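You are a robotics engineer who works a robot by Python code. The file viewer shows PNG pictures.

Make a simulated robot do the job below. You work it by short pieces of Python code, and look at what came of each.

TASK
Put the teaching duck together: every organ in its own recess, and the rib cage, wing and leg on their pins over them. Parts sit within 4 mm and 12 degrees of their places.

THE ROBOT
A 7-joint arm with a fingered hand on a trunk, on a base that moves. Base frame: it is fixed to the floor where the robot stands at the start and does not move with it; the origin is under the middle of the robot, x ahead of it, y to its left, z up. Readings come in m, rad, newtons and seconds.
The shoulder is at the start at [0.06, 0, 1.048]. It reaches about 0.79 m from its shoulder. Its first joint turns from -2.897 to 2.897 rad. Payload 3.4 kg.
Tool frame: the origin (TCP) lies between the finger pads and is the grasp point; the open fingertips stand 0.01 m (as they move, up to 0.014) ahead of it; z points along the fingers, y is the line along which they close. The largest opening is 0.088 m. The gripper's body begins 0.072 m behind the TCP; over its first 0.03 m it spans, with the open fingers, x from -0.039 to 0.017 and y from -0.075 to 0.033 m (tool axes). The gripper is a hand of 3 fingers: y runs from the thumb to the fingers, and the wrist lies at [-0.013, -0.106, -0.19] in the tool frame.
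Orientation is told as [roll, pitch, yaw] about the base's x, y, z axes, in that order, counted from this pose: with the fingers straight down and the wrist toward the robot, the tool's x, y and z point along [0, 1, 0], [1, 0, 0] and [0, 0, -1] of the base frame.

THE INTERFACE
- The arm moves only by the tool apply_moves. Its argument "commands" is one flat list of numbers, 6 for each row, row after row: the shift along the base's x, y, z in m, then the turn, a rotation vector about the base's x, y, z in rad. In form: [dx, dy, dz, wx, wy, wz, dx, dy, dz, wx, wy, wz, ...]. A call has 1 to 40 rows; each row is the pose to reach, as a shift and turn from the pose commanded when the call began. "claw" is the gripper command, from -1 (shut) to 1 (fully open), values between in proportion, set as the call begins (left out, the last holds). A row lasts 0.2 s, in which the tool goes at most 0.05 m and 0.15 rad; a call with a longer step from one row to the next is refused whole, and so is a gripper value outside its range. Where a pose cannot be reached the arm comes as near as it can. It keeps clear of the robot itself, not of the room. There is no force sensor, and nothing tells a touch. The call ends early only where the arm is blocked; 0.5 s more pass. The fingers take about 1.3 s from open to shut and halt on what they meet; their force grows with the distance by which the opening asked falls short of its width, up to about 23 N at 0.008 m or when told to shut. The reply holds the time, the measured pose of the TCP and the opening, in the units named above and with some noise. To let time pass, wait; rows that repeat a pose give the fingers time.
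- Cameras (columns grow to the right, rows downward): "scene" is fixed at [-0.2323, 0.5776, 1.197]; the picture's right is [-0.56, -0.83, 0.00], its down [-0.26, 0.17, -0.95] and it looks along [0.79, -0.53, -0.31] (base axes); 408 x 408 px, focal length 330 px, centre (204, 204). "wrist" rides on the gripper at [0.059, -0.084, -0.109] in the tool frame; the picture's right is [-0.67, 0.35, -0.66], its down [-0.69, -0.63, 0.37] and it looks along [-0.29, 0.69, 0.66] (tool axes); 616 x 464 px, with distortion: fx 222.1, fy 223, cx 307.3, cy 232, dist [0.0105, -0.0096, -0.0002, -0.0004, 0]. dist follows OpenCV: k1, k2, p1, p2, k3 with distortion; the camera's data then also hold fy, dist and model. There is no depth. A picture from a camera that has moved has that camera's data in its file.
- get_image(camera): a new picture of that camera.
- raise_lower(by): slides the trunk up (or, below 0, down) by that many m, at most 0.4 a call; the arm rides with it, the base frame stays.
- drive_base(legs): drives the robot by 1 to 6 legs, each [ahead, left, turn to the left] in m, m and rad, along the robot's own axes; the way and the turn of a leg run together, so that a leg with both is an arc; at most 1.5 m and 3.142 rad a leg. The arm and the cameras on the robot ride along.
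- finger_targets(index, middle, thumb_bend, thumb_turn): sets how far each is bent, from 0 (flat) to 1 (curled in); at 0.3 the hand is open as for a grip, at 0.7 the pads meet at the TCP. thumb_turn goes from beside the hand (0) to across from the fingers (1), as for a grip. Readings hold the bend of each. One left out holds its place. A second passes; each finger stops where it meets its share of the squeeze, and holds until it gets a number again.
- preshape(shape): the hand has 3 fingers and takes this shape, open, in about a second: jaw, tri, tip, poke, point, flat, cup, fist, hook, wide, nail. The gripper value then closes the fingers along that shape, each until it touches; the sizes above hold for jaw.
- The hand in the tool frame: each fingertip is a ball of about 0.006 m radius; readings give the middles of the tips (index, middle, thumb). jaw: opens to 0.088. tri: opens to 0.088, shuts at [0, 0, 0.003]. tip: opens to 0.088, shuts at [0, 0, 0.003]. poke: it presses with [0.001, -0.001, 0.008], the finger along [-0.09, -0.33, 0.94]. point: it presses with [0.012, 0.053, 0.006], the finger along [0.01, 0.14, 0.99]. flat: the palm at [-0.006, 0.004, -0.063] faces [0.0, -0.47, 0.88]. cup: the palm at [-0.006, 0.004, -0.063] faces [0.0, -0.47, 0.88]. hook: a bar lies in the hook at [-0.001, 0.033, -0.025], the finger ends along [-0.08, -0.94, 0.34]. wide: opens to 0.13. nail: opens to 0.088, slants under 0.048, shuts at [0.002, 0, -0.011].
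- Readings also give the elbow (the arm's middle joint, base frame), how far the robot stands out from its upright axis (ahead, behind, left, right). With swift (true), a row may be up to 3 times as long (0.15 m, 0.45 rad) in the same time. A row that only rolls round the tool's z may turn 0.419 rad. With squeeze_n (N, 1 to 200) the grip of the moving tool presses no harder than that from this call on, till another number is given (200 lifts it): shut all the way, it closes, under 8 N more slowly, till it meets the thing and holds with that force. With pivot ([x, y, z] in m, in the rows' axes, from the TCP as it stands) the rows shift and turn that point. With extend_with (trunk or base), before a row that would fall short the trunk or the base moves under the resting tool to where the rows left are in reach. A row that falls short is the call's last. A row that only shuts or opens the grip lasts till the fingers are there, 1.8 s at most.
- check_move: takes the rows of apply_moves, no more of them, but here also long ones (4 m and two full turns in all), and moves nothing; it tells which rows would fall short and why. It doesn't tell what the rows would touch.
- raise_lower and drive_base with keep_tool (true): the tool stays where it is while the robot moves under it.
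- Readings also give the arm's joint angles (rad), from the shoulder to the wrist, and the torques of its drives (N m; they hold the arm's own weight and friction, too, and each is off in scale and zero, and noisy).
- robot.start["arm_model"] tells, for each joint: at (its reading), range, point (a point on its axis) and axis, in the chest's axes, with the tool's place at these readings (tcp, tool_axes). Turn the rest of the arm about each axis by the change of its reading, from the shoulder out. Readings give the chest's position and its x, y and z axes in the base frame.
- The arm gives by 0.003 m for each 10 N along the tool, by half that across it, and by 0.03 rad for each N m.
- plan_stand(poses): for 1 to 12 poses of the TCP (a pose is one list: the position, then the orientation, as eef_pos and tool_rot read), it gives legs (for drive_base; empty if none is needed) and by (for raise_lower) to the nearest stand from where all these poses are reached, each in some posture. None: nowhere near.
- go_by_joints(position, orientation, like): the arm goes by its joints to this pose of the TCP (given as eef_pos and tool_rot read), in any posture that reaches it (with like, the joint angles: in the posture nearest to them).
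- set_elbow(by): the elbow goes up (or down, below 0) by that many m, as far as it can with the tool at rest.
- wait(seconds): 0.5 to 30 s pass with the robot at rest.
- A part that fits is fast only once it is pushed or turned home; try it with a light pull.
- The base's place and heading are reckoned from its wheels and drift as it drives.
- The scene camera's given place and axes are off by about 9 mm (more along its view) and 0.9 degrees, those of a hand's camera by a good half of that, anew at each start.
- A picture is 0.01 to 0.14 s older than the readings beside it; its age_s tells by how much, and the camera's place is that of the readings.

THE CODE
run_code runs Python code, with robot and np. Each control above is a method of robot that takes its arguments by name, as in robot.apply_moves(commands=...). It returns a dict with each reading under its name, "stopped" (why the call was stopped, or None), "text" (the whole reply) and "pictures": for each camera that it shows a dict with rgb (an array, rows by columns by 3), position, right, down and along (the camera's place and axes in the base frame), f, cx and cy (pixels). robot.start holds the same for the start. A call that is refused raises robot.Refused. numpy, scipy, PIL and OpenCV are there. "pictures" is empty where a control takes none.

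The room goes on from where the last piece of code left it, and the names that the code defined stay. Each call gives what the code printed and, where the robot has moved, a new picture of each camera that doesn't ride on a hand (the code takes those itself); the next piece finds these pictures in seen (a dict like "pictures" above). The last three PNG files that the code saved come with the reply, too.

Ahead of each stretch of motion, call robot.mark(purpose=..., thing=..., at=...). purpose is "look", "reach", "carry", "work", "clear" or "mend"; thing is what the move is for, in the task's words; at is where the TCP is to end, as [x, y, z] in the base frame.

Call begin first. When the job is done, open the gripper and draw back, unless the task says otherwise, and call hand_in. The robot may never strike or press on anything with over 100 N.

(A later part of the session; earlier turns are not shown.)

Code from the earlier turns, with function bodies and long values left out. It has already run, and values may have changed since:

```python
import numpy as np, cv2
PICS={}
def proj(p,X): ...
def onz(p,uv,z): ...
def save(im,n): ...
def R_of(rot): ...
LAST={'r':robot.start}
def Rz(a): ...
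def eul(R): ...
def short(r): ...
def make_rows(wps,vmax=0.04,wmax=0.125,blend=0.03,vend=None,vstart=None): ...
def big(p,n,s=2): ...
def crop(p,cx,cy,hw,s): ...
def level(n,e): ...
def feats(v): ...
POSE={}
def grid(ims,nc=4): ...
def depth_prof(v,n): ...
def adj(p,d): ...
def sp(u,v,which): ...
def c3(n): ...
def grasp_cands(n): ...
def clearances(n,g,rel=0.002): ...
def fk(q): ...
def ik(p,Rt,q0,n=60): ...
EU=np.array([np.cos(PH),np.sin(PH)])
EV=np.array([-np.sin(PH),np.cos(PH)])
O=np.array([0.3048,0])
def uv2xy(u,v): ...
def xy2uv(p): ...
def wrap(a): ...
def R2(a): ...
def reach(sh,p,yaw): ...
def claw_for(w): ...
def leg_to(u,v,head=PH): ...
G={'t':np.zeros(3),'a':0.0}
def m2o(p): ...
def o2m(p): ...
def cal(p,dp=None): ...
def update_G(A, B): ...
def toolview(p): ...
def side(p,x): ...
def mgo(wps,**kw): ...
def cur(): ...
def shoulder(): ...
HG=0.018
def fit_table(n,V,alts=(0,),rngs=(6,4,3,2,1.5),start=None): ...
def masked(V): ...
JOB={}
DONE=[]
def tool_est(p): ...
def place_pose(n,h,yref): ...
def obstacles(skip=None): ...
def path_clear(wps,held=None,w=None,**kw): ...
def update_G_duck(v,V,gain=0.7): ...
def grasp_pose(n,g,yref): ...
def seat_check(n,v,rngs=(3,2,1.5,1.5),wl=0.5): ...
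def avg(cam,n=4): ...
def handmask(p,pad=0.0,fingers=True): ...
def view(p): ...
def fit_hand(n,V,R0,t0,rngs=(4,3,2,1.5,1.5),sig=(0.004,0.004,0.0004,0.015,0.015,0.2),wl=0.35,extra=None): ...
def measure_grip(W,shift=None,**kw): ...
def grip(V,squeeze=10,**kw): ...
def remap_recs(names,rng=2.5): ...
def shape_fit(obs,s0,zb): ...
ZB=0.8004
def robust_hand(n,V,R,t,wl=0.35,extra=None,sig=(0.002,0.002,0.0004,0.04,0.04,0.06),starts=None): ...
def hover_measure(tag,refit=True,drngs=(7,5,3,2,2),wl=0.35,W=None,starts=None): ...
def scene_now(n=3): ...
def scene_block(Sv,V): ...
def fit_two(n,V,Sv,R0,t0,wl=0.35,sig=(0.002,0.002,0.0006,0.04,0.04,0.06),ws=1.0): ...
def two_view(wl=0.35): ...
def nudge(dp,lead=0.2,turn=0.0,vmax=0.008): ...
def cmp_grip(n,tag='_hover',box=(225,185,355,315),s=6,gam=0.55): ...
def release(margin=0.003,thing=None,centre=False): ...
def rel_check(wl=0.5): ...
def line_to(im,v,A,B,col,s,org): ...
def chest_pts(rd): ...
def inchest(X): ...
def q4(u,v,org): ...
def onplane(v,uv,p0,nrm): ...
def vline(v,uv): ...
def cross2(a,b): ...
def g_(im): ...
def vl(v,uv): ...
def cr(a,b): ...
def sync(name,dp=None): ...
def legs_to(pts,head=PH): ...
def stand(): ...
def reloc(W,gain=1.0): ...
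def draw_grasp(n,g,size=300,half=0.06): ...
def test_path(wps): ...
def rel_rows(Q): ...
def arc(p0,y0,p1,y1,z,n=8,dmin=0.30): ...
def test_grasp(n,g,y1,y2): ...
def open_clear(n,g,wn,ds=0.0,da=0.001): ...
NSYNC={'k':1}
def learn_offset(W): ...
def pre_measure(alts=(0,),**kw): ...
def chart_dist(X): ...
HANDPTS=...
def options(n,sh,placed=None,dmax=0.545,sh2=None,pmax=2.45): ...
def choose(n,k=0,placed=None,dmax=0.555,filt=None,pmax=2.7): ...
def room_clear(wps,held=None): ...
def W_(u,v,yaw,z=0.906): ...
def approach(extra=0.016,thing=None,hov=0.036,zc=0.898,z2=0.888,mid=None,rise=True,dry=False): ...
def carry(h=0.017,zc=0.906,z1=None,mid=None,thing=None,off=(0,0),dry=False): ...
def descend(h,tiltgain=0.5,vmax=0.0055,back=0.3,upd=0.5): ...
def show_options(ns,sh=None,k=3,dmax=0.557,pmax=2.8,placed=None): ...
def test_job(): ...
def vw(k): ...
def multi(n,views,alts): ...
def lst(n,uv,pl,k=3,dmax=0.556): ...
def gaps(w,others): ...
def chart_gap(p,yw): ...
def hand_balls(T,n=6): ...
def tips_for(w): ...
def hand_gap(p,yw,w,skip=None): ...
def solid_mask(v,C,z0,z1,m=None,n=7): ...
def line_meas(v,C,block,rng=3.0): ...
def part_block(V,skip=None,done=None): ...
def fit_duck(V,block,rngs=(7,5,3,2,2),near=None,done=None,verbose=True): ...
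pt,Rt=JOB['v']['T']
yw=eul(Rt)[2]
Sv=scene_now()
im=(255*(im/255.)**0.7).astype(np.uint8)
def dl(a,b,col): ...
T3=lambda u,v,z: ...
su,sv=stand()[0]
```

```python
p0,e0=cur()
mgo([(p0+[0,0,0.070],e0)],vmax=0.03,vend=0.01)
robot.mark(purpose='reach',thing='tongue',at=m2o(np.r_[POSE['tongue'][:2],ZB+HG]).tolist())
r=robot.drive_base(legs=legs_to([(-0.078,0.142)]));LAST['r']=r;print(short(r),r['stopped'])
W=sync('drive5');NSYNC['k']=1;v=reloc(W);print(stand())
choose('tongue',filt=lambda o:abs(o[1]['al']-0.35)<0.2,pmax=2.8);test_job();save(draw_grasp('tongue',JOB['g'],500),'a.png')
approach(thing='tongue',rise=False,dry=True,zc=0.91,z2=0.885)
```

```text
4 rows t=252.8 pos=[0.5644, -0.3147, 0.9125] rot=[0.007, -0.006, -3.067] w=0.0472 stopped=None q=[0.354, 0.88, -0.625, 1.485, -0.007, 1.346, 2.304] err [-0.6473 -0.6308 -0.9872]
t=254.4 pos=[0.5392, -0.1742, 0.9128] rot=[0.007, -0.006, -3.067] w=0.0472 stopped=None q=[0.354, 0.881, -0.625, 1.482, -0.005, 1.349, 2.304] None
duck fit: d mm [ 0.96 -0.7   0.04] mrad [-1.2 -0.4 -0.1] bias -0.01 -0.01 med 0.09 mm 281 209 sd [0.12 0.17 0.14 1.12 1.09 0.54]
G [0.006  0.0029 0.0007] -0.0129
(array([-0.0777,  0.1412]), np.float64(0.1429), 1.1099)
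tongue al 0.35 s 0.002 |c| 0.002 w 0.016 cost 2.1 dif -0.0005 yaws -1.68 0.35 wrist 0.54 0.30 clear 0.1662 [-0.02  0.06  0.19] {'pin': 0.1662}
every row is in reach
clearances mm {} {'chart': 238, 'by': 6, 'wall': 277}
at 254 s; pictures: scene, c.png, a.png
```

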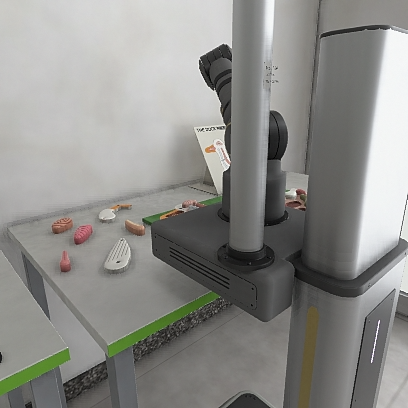

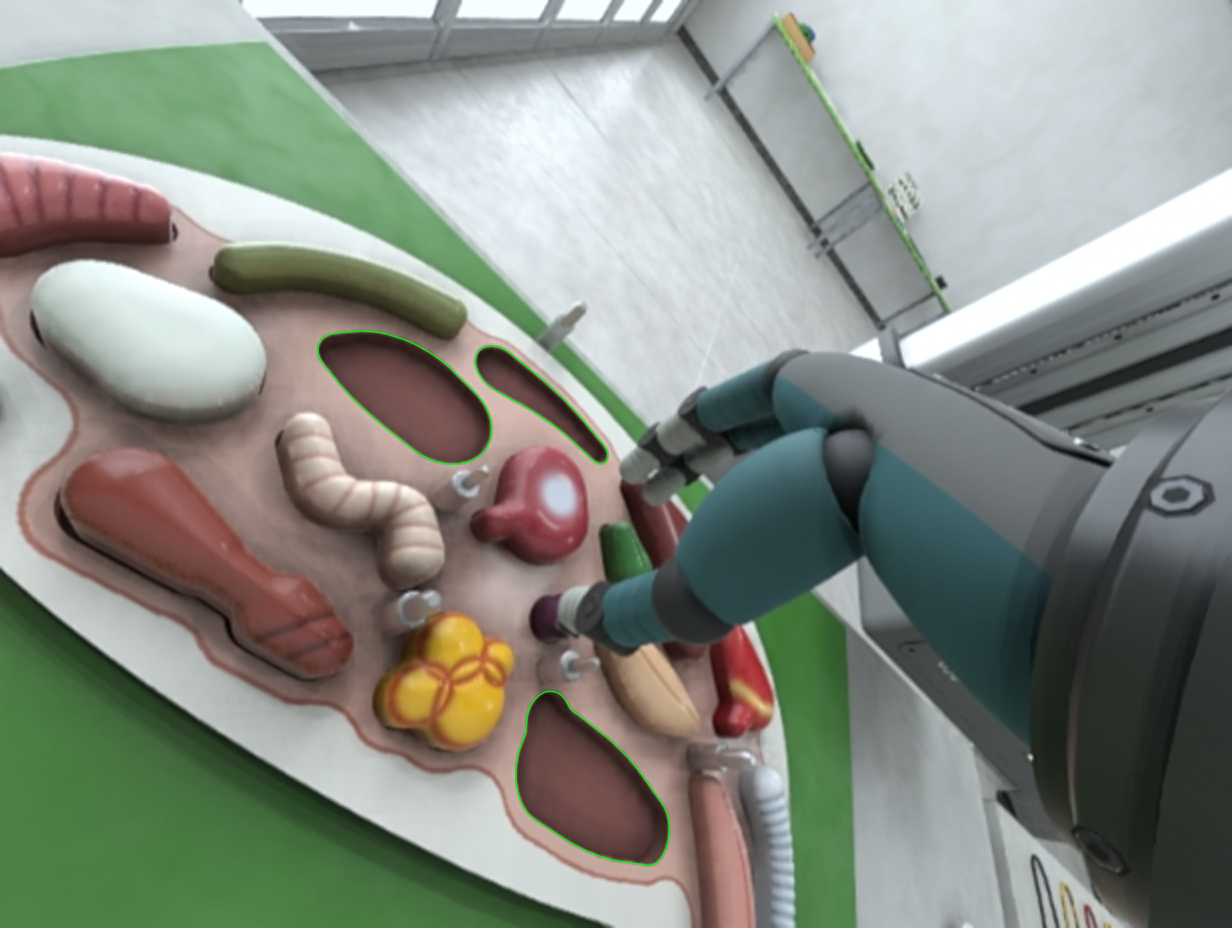

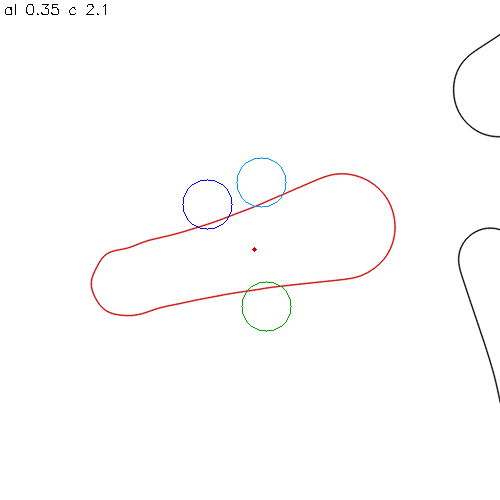

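```python
p,yw=grasp_pose('tongue',JOB['g'],JOB['y1']);X=HANDPTS[:,:3]@R_of([0,0,yw]).T+p;print([tuple(np.round(np.r_[xy2uv(x),x[2]],3)) for x in X[3:]])
ims=[]
for k in ['kidney_pre','heart_pre','ovary_pre','gall_pre']:
    V_=view(PICS[k]);im=cv2.resize(V_['rgb'],None,fx=1.5,fy=1.5)
    for x,h in zip(X[3:],HANDPTS[3:]):
        D=x-V_['position']
        if D@np.array(V_['along'])/np.linalg.norm(D)>0.4:
            u=np.ravel(proj(V_,x[None]));u0=np.ravel(proj(V_,np.r_[x[:2],ZB][None]));cv2.circle(im,tuple((u*1.5).round().astype(int).tolist()),int(1.5*222*h[3]/np.linalg.norm(D)),(255,0,0),1);cv2.line(im,tuple((u*1.5).round().astype(int).tolist()),tuple((u0*1.5).round().astype(int).tolist()),(0,0,255),1)
    ims.append(im)
save(grid(ims,2),'a.png')
```

```text
[(np.float64(0.326), np.float64(0.454), np.float64(0.903)), (np.float64(0.329), np.float64(0.499), np.float64(0.952)), (np.float64(0.34), np.float64(0.54), np.float64(1.008)), (np.float64(0.405), np.float64(0.504), np.float64(0.93)), (np.float64(0.375), np.float64(0.504), np.float64(0.948))]
at 254 s; pictures: a.png
```

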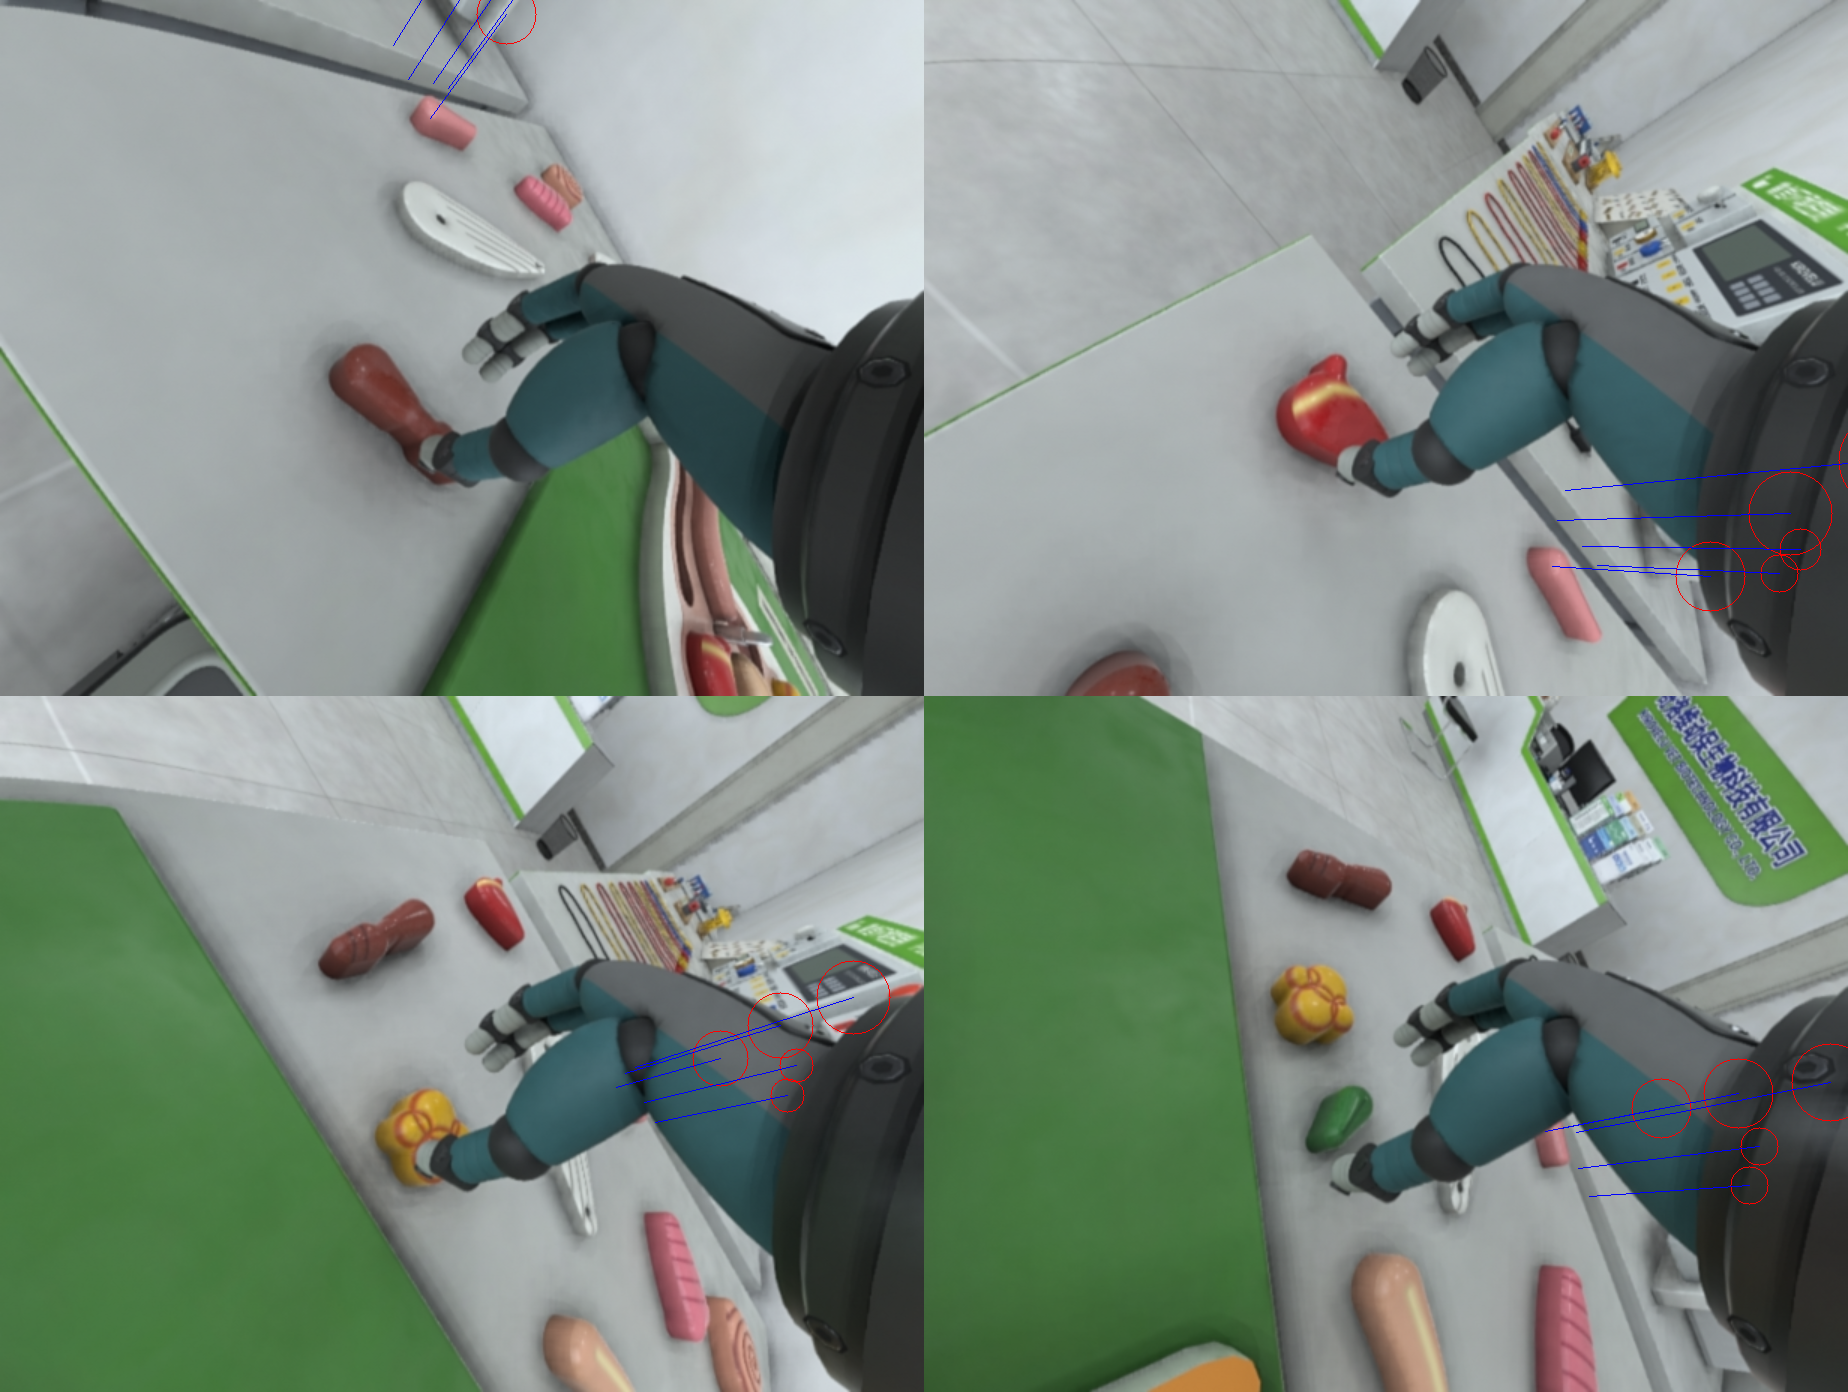

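```python
def uvz(X): X=np.ravel(X);return np.round(np.r_[xy2uv(X),X[2]],3)
Vg,Vk,Vh,Vo=[view(PICS[k]) for k in ('gall_pre','kidney_pre','heart_pre','ovary_pre')]
save(np.hstack([crop(Vg,500,380,90,4),crop(Vk,310,60,90,4)]),'a.png');save(np.hstack([crop(Vh,530,170,90,4),crop(Vo,530,190,90,4)]),'b.png')
ims=[]
for k in ['W0','W1','W2','drive3','drive4','stomach_pre']:
    ims.append(PICS[k]['rgb'])
save(grid(ims,3),'c.png')
for nm,V_,px in [('gall foot',Vg,(490,398)),('gall foot2',Vg,(497,408)),('kidney foot',Vk,(296,14)),('kidney foot2',Vk,(330,30)),('table corner',Vk,(352,70))]:
    print(nm,uvz(onz(V_,np.array([px],float),0.80)))
```

```text
gall foot [0.543 0.605 0.8  ]
gall foot2 [0.567 0.621 0.8  ]
kidney foot [0.519 0.633 0.8  ]
kidney foot2 [0.694 0.648 0.8  ]
table corner [0.682 0.526 0.8  ]
at 254 s; pictures: a.png, b.png, c.png
```

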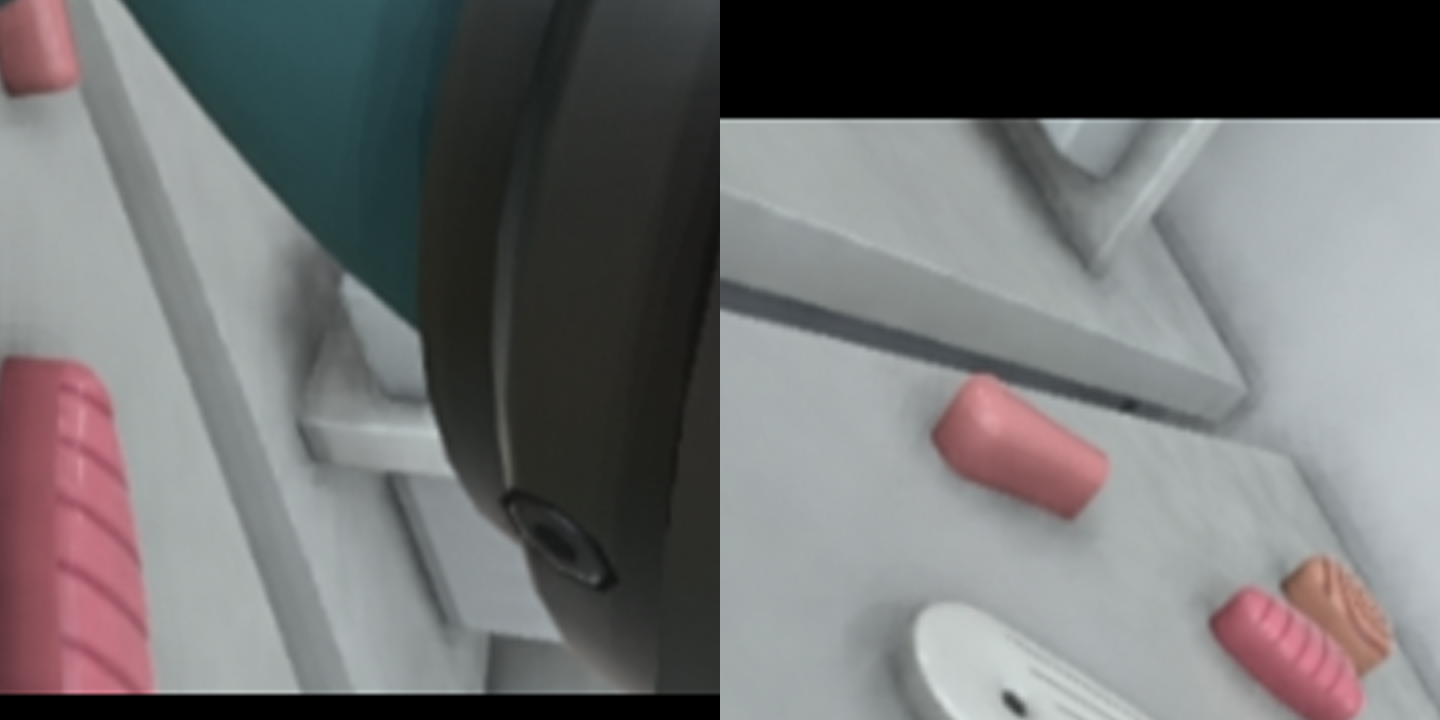

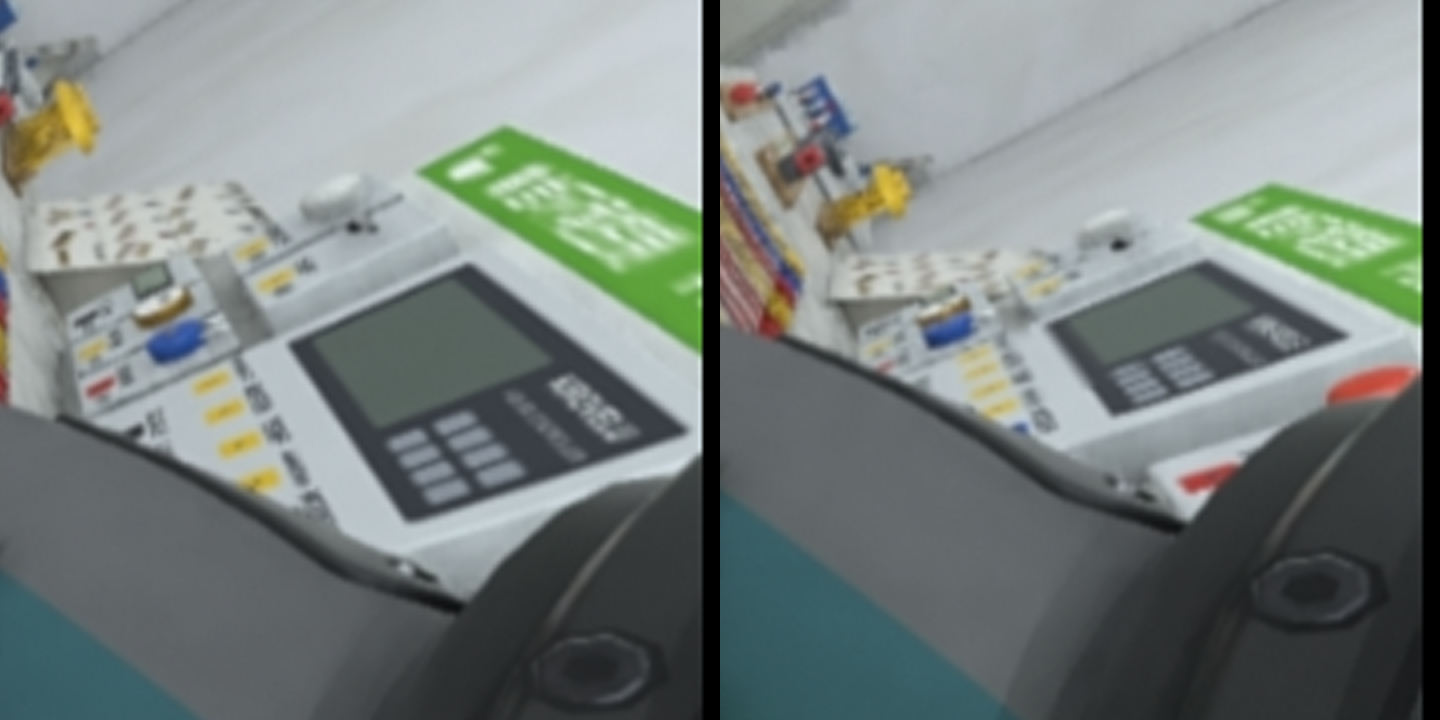

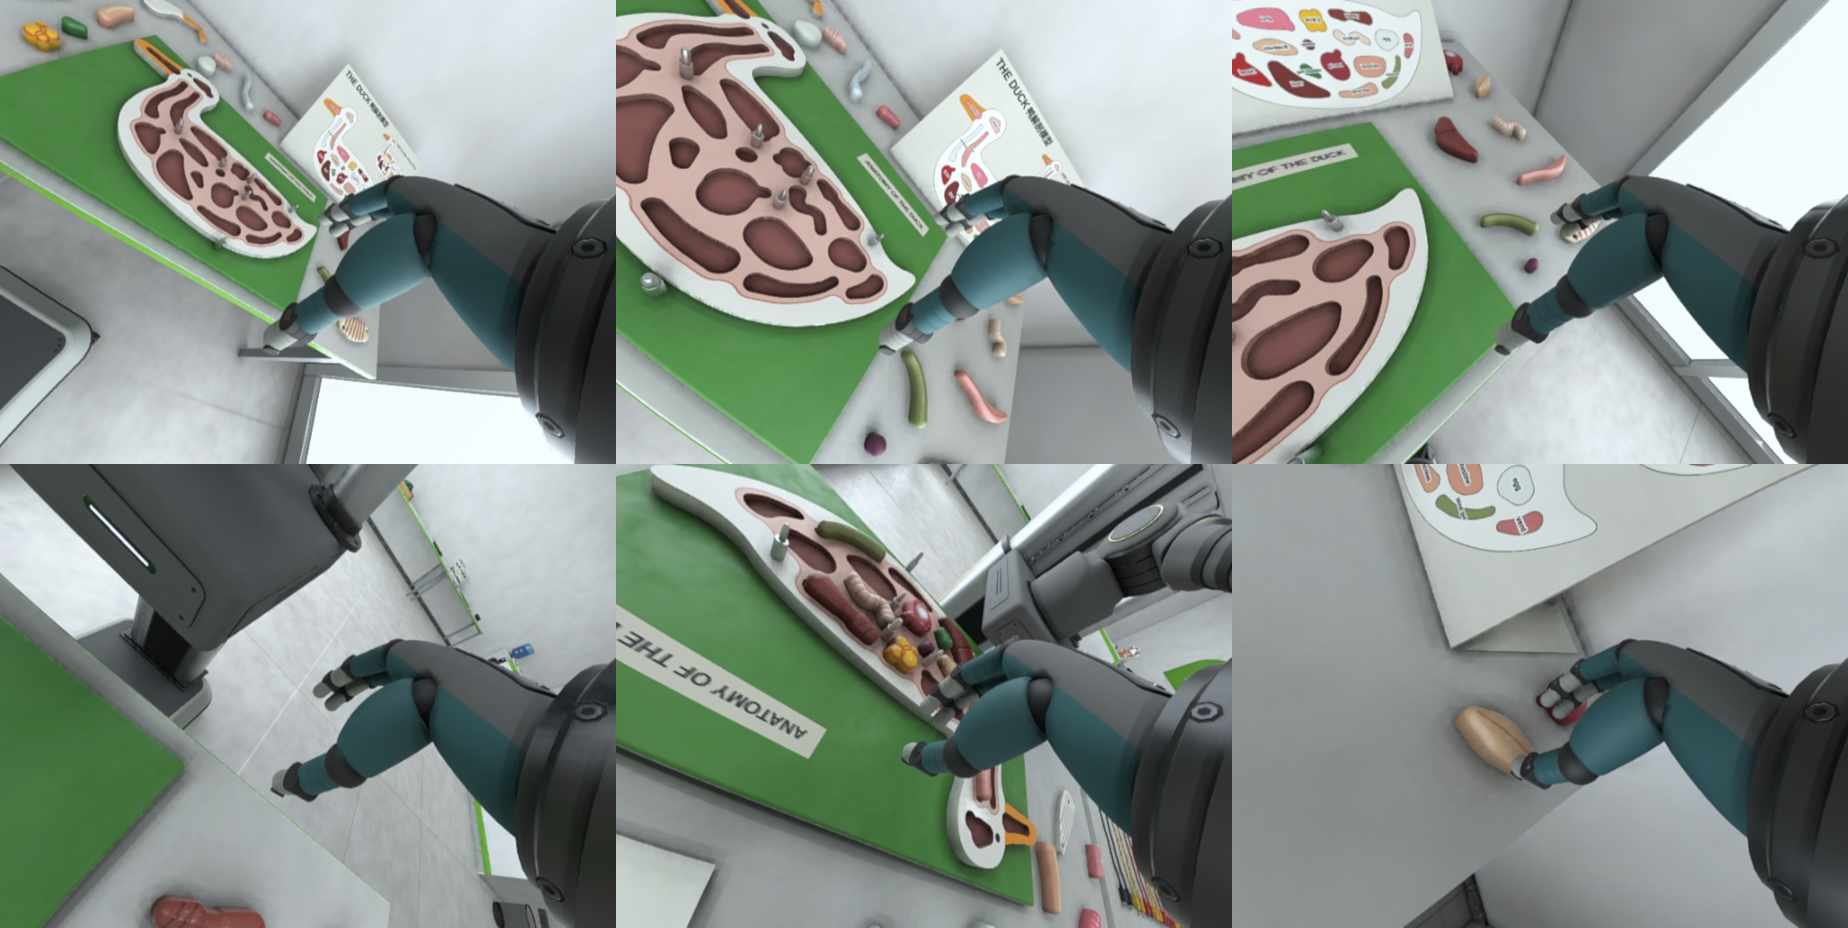

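```python
def room_clear(wps,held=None):
    Q=make_rows([(m2o(p),[e[0],e[1],e[2]+G['a']]) for p,e in wps],blend=0.025);o=[];wl=[];co=[];HP=HANDPTS
    if held: C=level(held,0.0013)[0][0][::8];HP=np.vstack([HP,np.c_[np.c_[C,0*C[:,0]]@JOB['Rh'].T+JOB['th'],0*C[:,0]]])
    for q in Q:
        X=HP[:,:3]@(Rz(-G['a'])@R_of(q[3:])).T+o2m(q[:3]);o.append(chart_dist(X)-HP[:,3]);u=(X[:,:2]-O)@EU;v=(X[:,:2]-O)@EV
        co.append((np.hypot(np.maximum(0.46-u,0),np.maximum(0.56-v,0))-HP[:,3]).min());wl.append((0.707-u-HP[:,3]).min())
    o=np.array(o);return dict(chart=round(float(o.min())*1000),by=int(o.min(0).argmin()),wall=round(min(min(wl),min(co))*1000),console=round(min(co)*1000))
approach(thing='tongue',rise=False,zc=0.91,z2=0.885)
V,im=pre_measure(alts=(0,np.pi),rngs=(10,6,4,3,2,1.5));save(im,'b.png')
```

```text
clearances mm {} {'chart': 238, 'by': 6, 'wall': 53, 'console': 53}
19 rows t=258.9 pos=[0.5776, 0.4718, 0.8552] rot=[-0.003, -0.001, -1.699] w=0.0312 stopped=None q=[-0.883, 1.169, -0.094, 0.965, -0.199, 1.59, 2.702] err [-1.4861  1.2262  0.0562]
elbow [0.4116, 0.3494, 1.1811] chest z 1.1093
aim offset mm [-1.1  0.6 -0.1]
tongue fit [(np.float64(0.3), [0.5613, 0.477, -2.0332]), (np.float64(0.77), [0.569, 0.4748, 0.9353])] moved mm [-3.9  0.6 -3.1]
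at 259 s; pictures: scene, a.png, b.png
```

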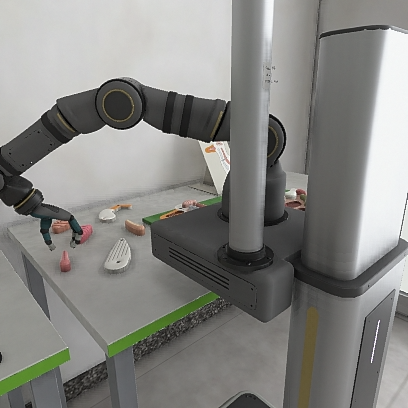

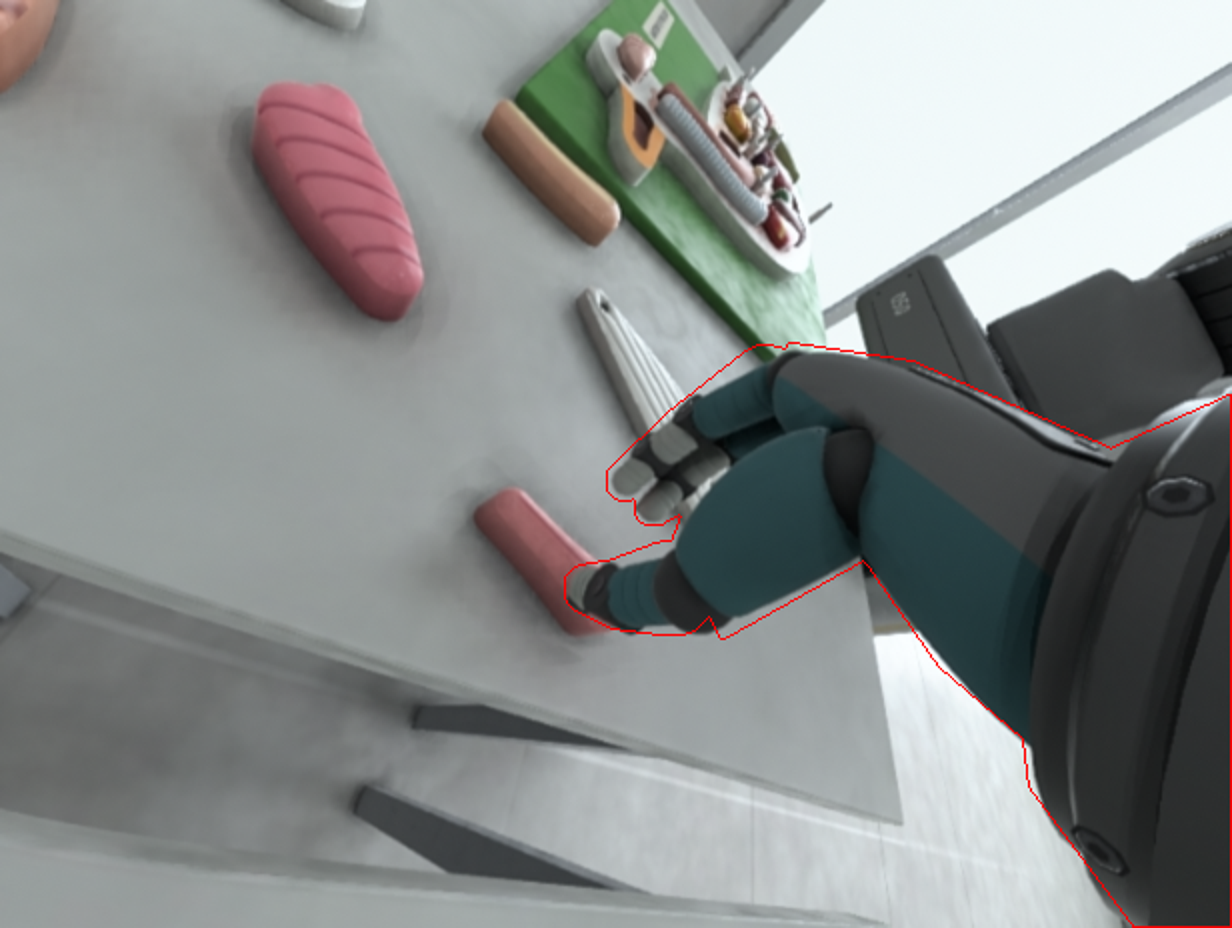

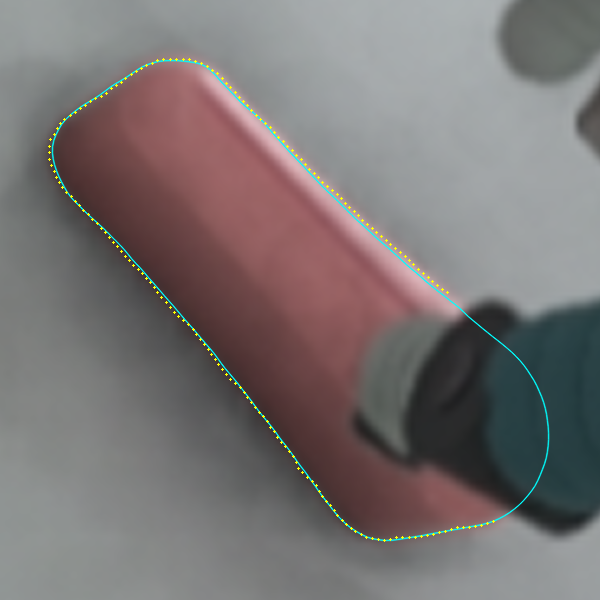

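```python
V,im=grip(V,squeeze=9);save(im,'b.png')
for m in ('lung','pancreas'): fit_table(m,view(PICS['tongue_pre']),alts=(0,np.pi),rngs=(10,6,4,3,2,1.5))
carry(thing='tongue',dry=True,z1=0.872,zc=0.884)
```

```text
3 rows t=260.3 pos=[0.5746, 0.4726, 0.8197] rot=[-0.003, -0.001, -1.699] w=0.0312 stopped=None q=[-0.887, 1.26, -0.094, 0.92, -0.192, 1.546, 2.717] err [-0.7735  1.4685  0.5406]
t=261.7 pos=[0.5749, 0.4726, 0.8198] rot=[-0.003, -0.001, -1.699] w=0.0118 stopped=None q=[-0.887, 1.26, -0.094, 0.918, -0.192, 1.548, 2.717] [[0.0055, 0.0108, 0.0039], [-0.0087, 0.0132, 0.0024], [0.0008, -0.0135, 0.003]] expected w 0.0162
in hand: d mm [-0.04  0.21 -0.03] deg [-0.04  0.61  4.41] grow px 0.08 med 0.23 148 of 267
part origin in tool mm [-2.8 -0.8 18.4]
lung fit [(np.float64(0.2), [0.7125, 0.3978, 0.9832]), (np.float64(1.09), [0.7203, 0.3947, 4.0529])] moved mm [-3.4 -0.9 -8.3]
pancreas fit [(np.float64(0.47), [0.666, 0.2532, -1.6157]), (np.float64(0.7), [0.6744, 0.2573, 1.4837])] moved mm [ -1.8  -1.4 -21.8]
clearances mm {} {'chart': 300, 'by': 20, 'wall': 55, 'console': 55}
at 262 s; pictures: scene, b.png
```

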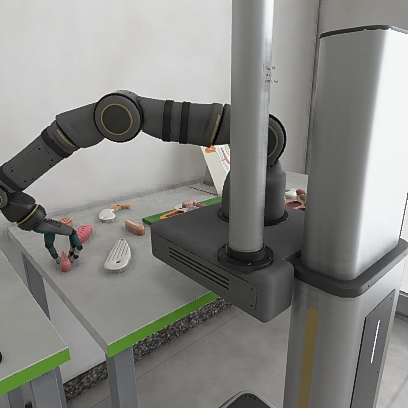

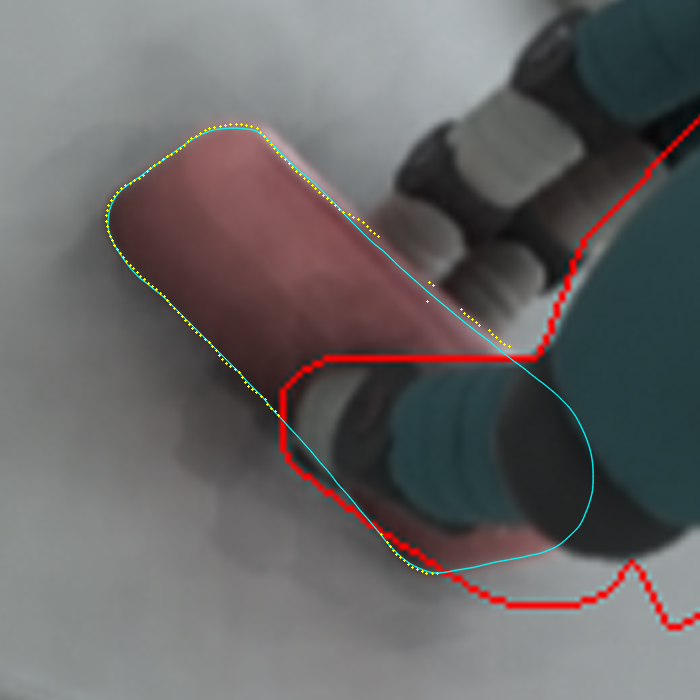

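```python
carry(thing='tongue',z1=0.872,zc=0.884,h=0.016)
v=hover_measure('_hover');big(PICS['tongue_hover'],'a.png');cmp_grip('tongue')
```

```text
clearances mm {} {'chart': 300, 'by': 20, 'wall': 55, 'console': 55}
19 rows t=266.1 pos=[0.6641, 0.1146, 0.8591] rot=[0.0, 0.004, 0.26] w=0.0118 stopped=None q=[1.119, 0.668, 0.798, 2.286, -2.789, 0.19, 2.082] err [ 0.3629 -0.493  -0.8819]
[[0.0053, 0.0097, 0.0033], [-0.0094, 0.0122, 0.002], [0.0001, -0.0134, 0.0028]] elbow [0.3958, 0.0015, 1.302]
score 0.70 in-hand change mm [-1.2 -0.2  0.4] deg [-0.6  3.7 -0.5] | px 0.34 med 0.14 176 of 270
duck fit: d mm [ 0.84 -0.48 -0.02] mrad [ 0.  -0.2 -2.4] bias -0.02 -0.01 med 0.06 mm 39 55 sd [0.42 0.27 0.46 1.48 1.47 2.57]
part - recess mm [ 0.52 -0.74] turn deg -0.48 tilt [3.7 1.1] underside over rim mm 7.4..8.9 worst gap mm 0.45
at 266 s; pictures: scene, b.png, a.png, c.png
```

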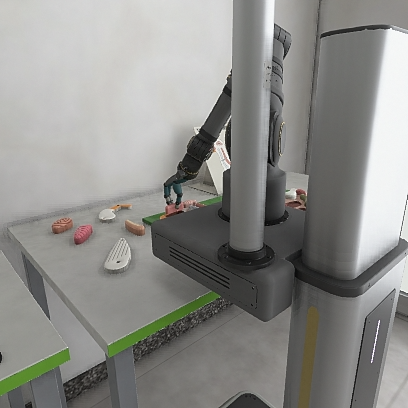

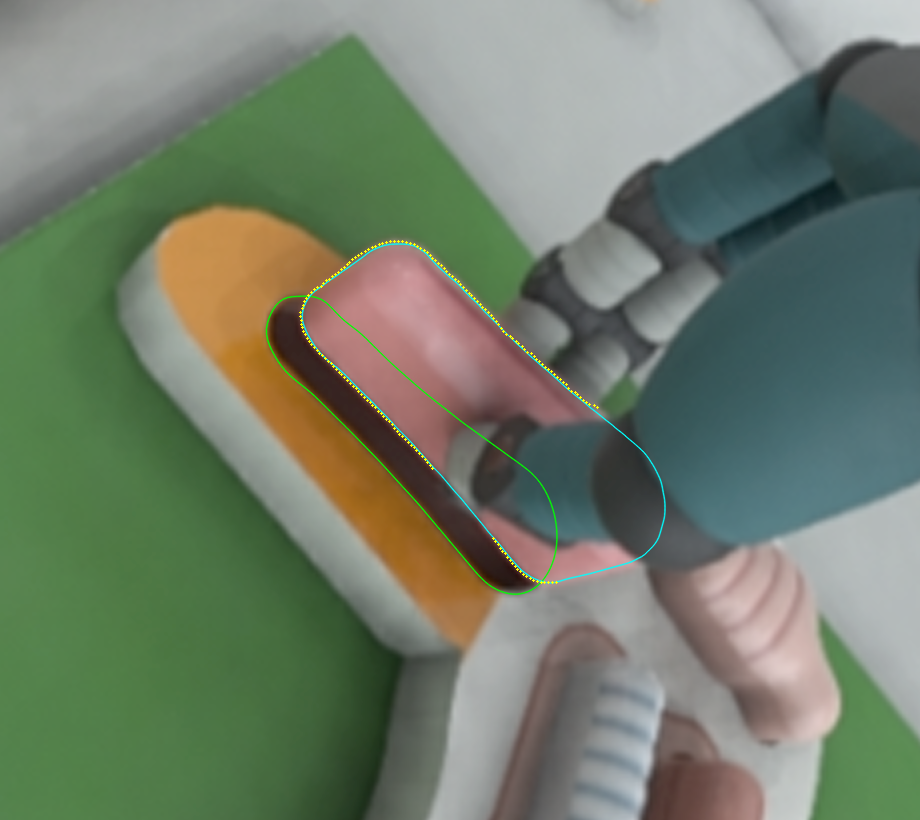

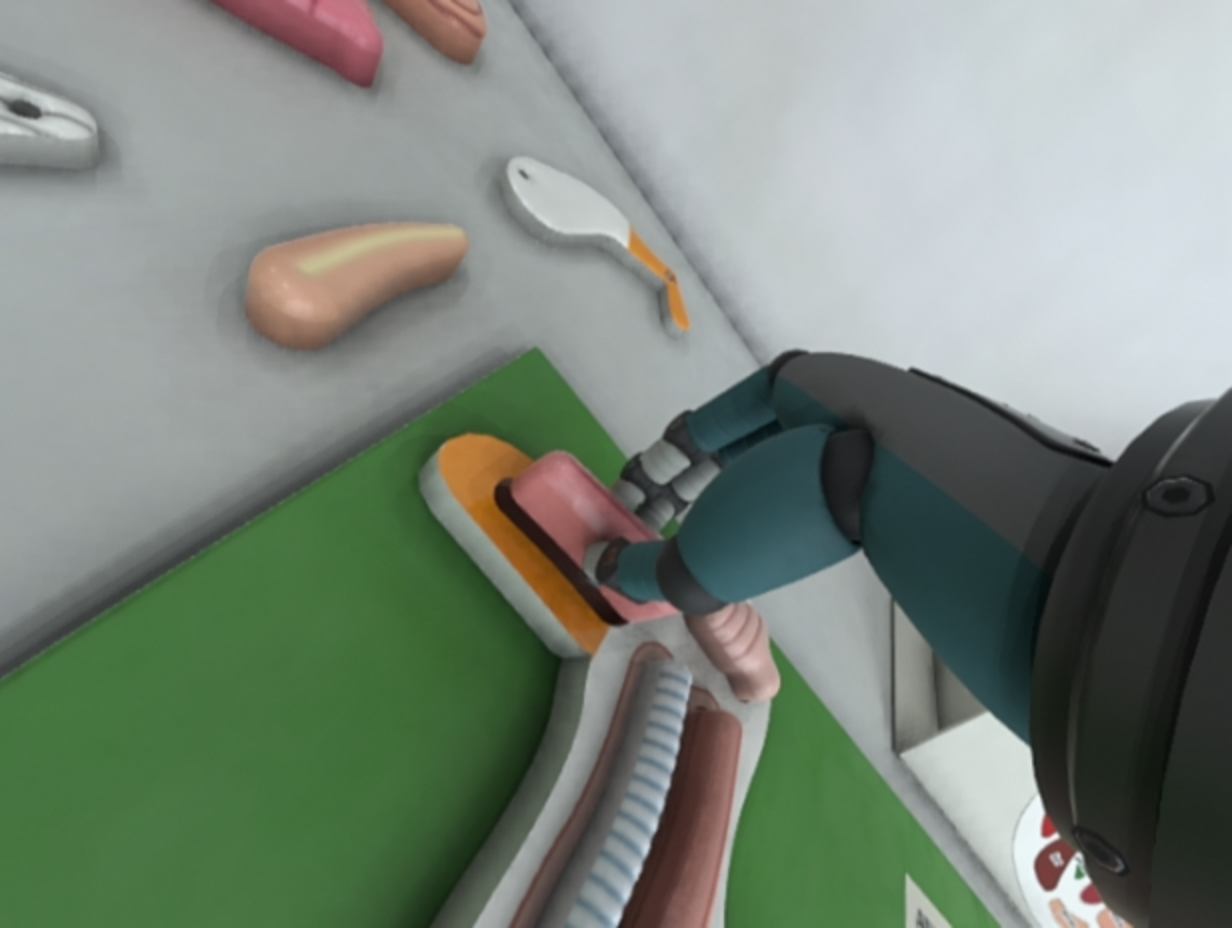

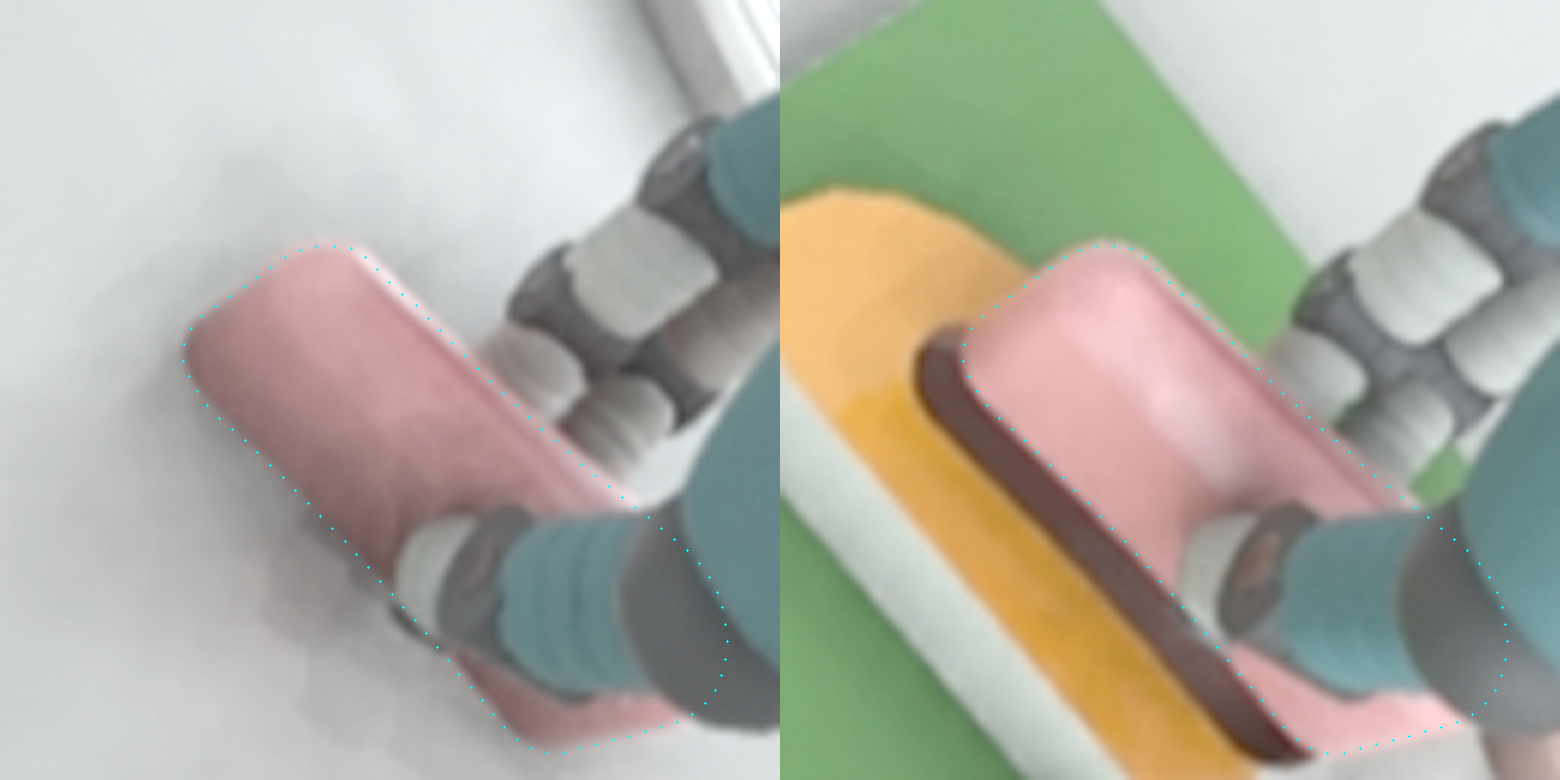

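```python
p0,e0=cur();print(test_path([(p0+[-0.0005,0.0007,-0.016],e0+[0,0,0.008])]));print(test_path([(p0+[0,0,-0.016],e0),(p0+[0,0,0.04],e0)]))
descend(0.0096,tiltgain=0.0,back=0.0,upd=0.4)
v=hover_measure('_low',drngs=(4,3,2,2),starts=[(0,0),(0.001,0),(0,0.02),(0,-0.02)])
```

```text
every row is in reach
fingertips at the last pose, as now bent (base frame): [[0.672, 0.123, 0.839], [0.678, 0.11, 0.84], [0.651, 0.112, 0.841]]
every row is in reach
fingertips at the last pose, as now bent (base frame): [[0.673, 0.122, 0.895], [0.678, 0.109, 0.896], [0.652, 0.111, 0.897]]
G [0.0057 0.0025 0.0007] -0.0119
shift mm [-0.54  0.75 -5.78] turn deg [ 0.   -0.    0.48] dev [ 1.7 -0.6 -0. ]
3 rows t=267.1 pos=[0.6627, 0.1151, 0.8531] rot=[0.002, 0.002, 0.269] w=0.0118 stopped=None q=[1.145, 0.709, 0.82, 2.285, -2.726, 0.209, 1.979] err [-0.5032 -0.7543 -1.1066]
[[0.0053, 0.0097, 0.0033], [-0.0094, 0.0122, 0.002], [0.0001, -0.0134, 0.0028]]
score 0.40 in-hand change mm [-2.9  0.9  0.3] deg [2.5 6.1 2.2] | px 0.57 med 0.17 191 of 271
duck fit: d mm [ 1.56 -0.78  0.02] mrad [ 0.  -0.1 -1.1] bias -0.00 -0.00 med 0.04 mm 0 52 sd [0.57 0.42 0.58 1.49 1.48 3.3 ]
part - recess mm [-2.51 -0.21] turn deg 2.34 tilt [ 9.7 -1.2] underside over rim mm -1.7..5.0 worst gap mm -2.20
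at 267 s; pictures: scene, b.png
```

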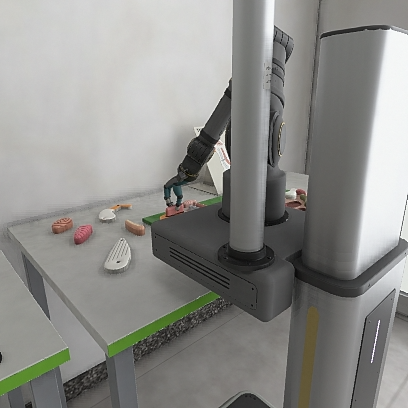

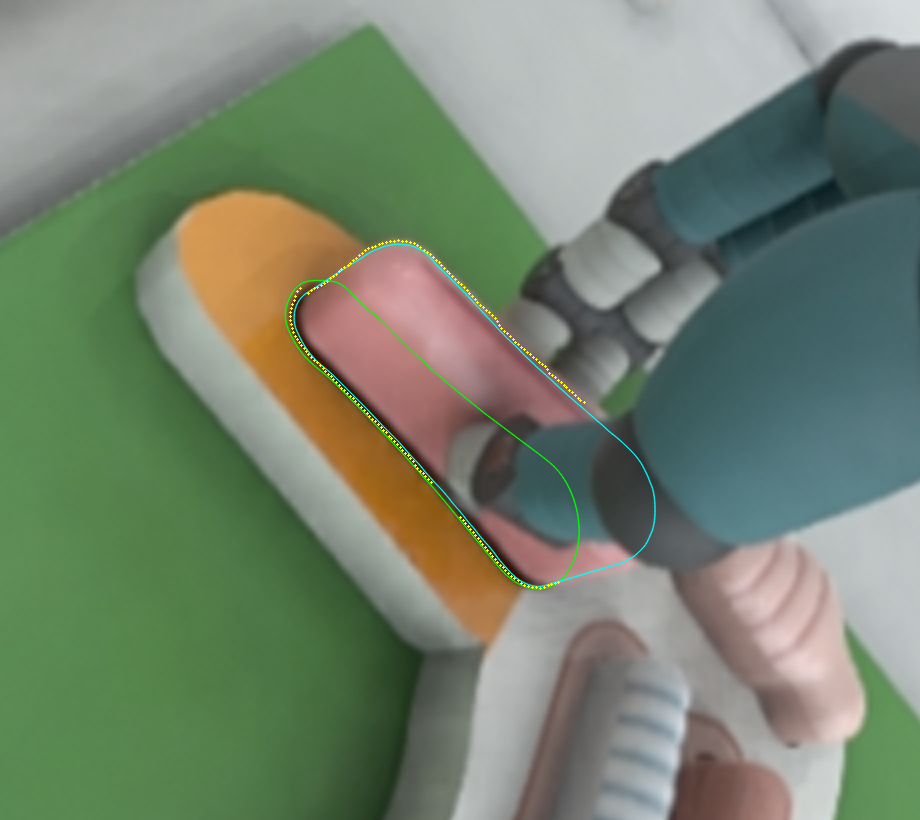

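```python
measure_grip(PICS['tongue_grip'])
v=hover_measure('_hover',W=PICS['tongue_hover'])
v=hover_measure('_low',W=PICS['tongue_low'],refit=False,drngs=(4,3,2,2))
```

```text
in hand: d mm [ 0.61  0.15 -0.01] deg [0.02 0.61 4.39] grow px 0.11 med 0.27 153 of 267
part origin in tool mm [-2.9 -0.8 18.4]
score 0.70 in-hand change mm [-1.2 -0.1  0.3] deg [-0.6  3.7 -0.5] | px 0.34 med 0.15 176 of 270
duck fit: d mm [ 0.52 -0.3  -0.01] mrad [-0.  -0.2 -1.7] bias -0.01 -0.01 med 0.05 mm 39 55 sd [0.42 0.27 0.46 1.48 1.47 2.56]
part - recess mm [ 0.51 -0.75] turn deg -0.49 tilt [3.7 1.1] underside over rim mm 7.4..8.9 worst gap mm 0.44
duck fit: d mm [ 1.56 -0.78  0.02] mrad [ 0.  -0.1 -1.1] bias -0.00 -0.00 med 0.04 mm 0 52 sd [0.57 0.42 0.58 1.49 1.48 3.3 ]
part - recess mm [ 0.38 -1.09] turn deg 0.05 tilt [3.7 1.1] underside over rim mm 0.7..2.3 worst gap mm 0.15
at 267 s; pictures: b.png
```

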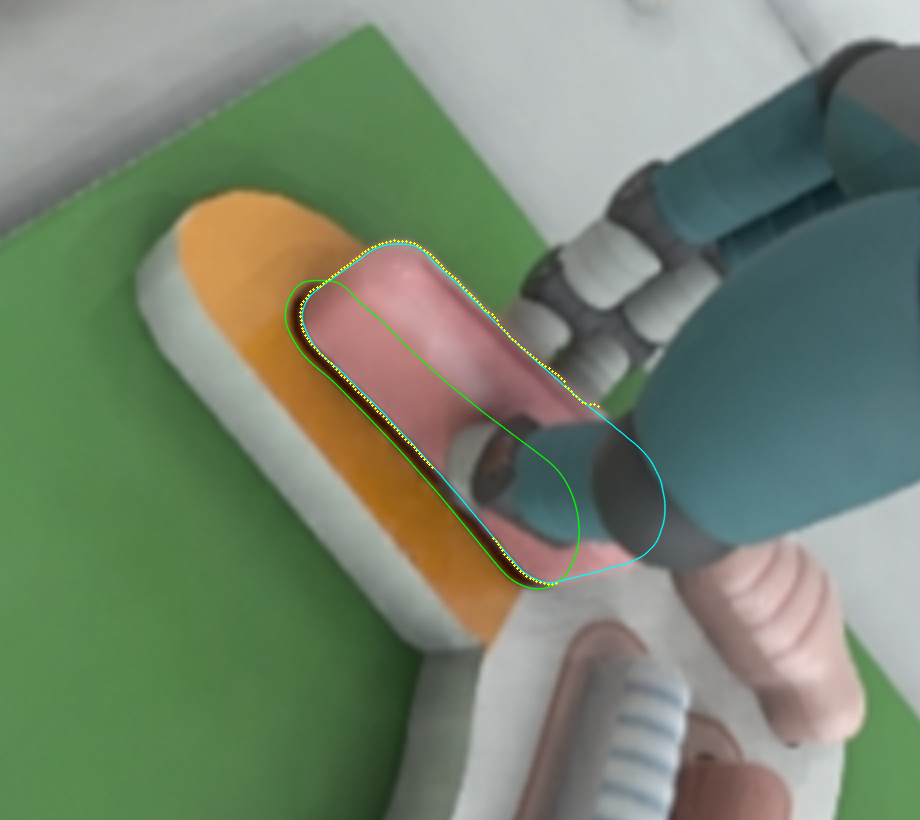

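```python
nudge([-0.0005,0.0009,-0.0084],lead=0.05,vmax=0.005)
v=hover_measure('_seat',refit=False,drngs=(4,3,2,2));print(LAST['r']['fingertips'])
```

```text
2 rows t=267.9 pos=[0.6629, 0.1149, 0.846] rot=[0.0, 0.002, 0.269] w=0.0118 stopped=None q=[1.162, 0.768, 0.836, 2.276, -2.667, 0.244, 1.878] err [ 0.1861 -1.8602  0.1934]
duck fit: d mm [ 0.39  0.12 -0.06] mrad [ 0.1 -0.  -1.3] bias 0.00 -0.01 med 0.04 mm 0 52 sd [0.59 0.44 0.58 1.49 1.47 3.28]
part - recess mm [-0.27  0.25] turn deg -0.00 tilt [3.6 1.2] underside over rim mm -6.0..-4.6 worst gap mm 0.94
[[0.0053, 0.0097, 0.0033], [-0.0094, 0.0122, 0.002], [0.0001, -0.0134, 0.0028]]
at 268 s; pictures: scene, b.png
```

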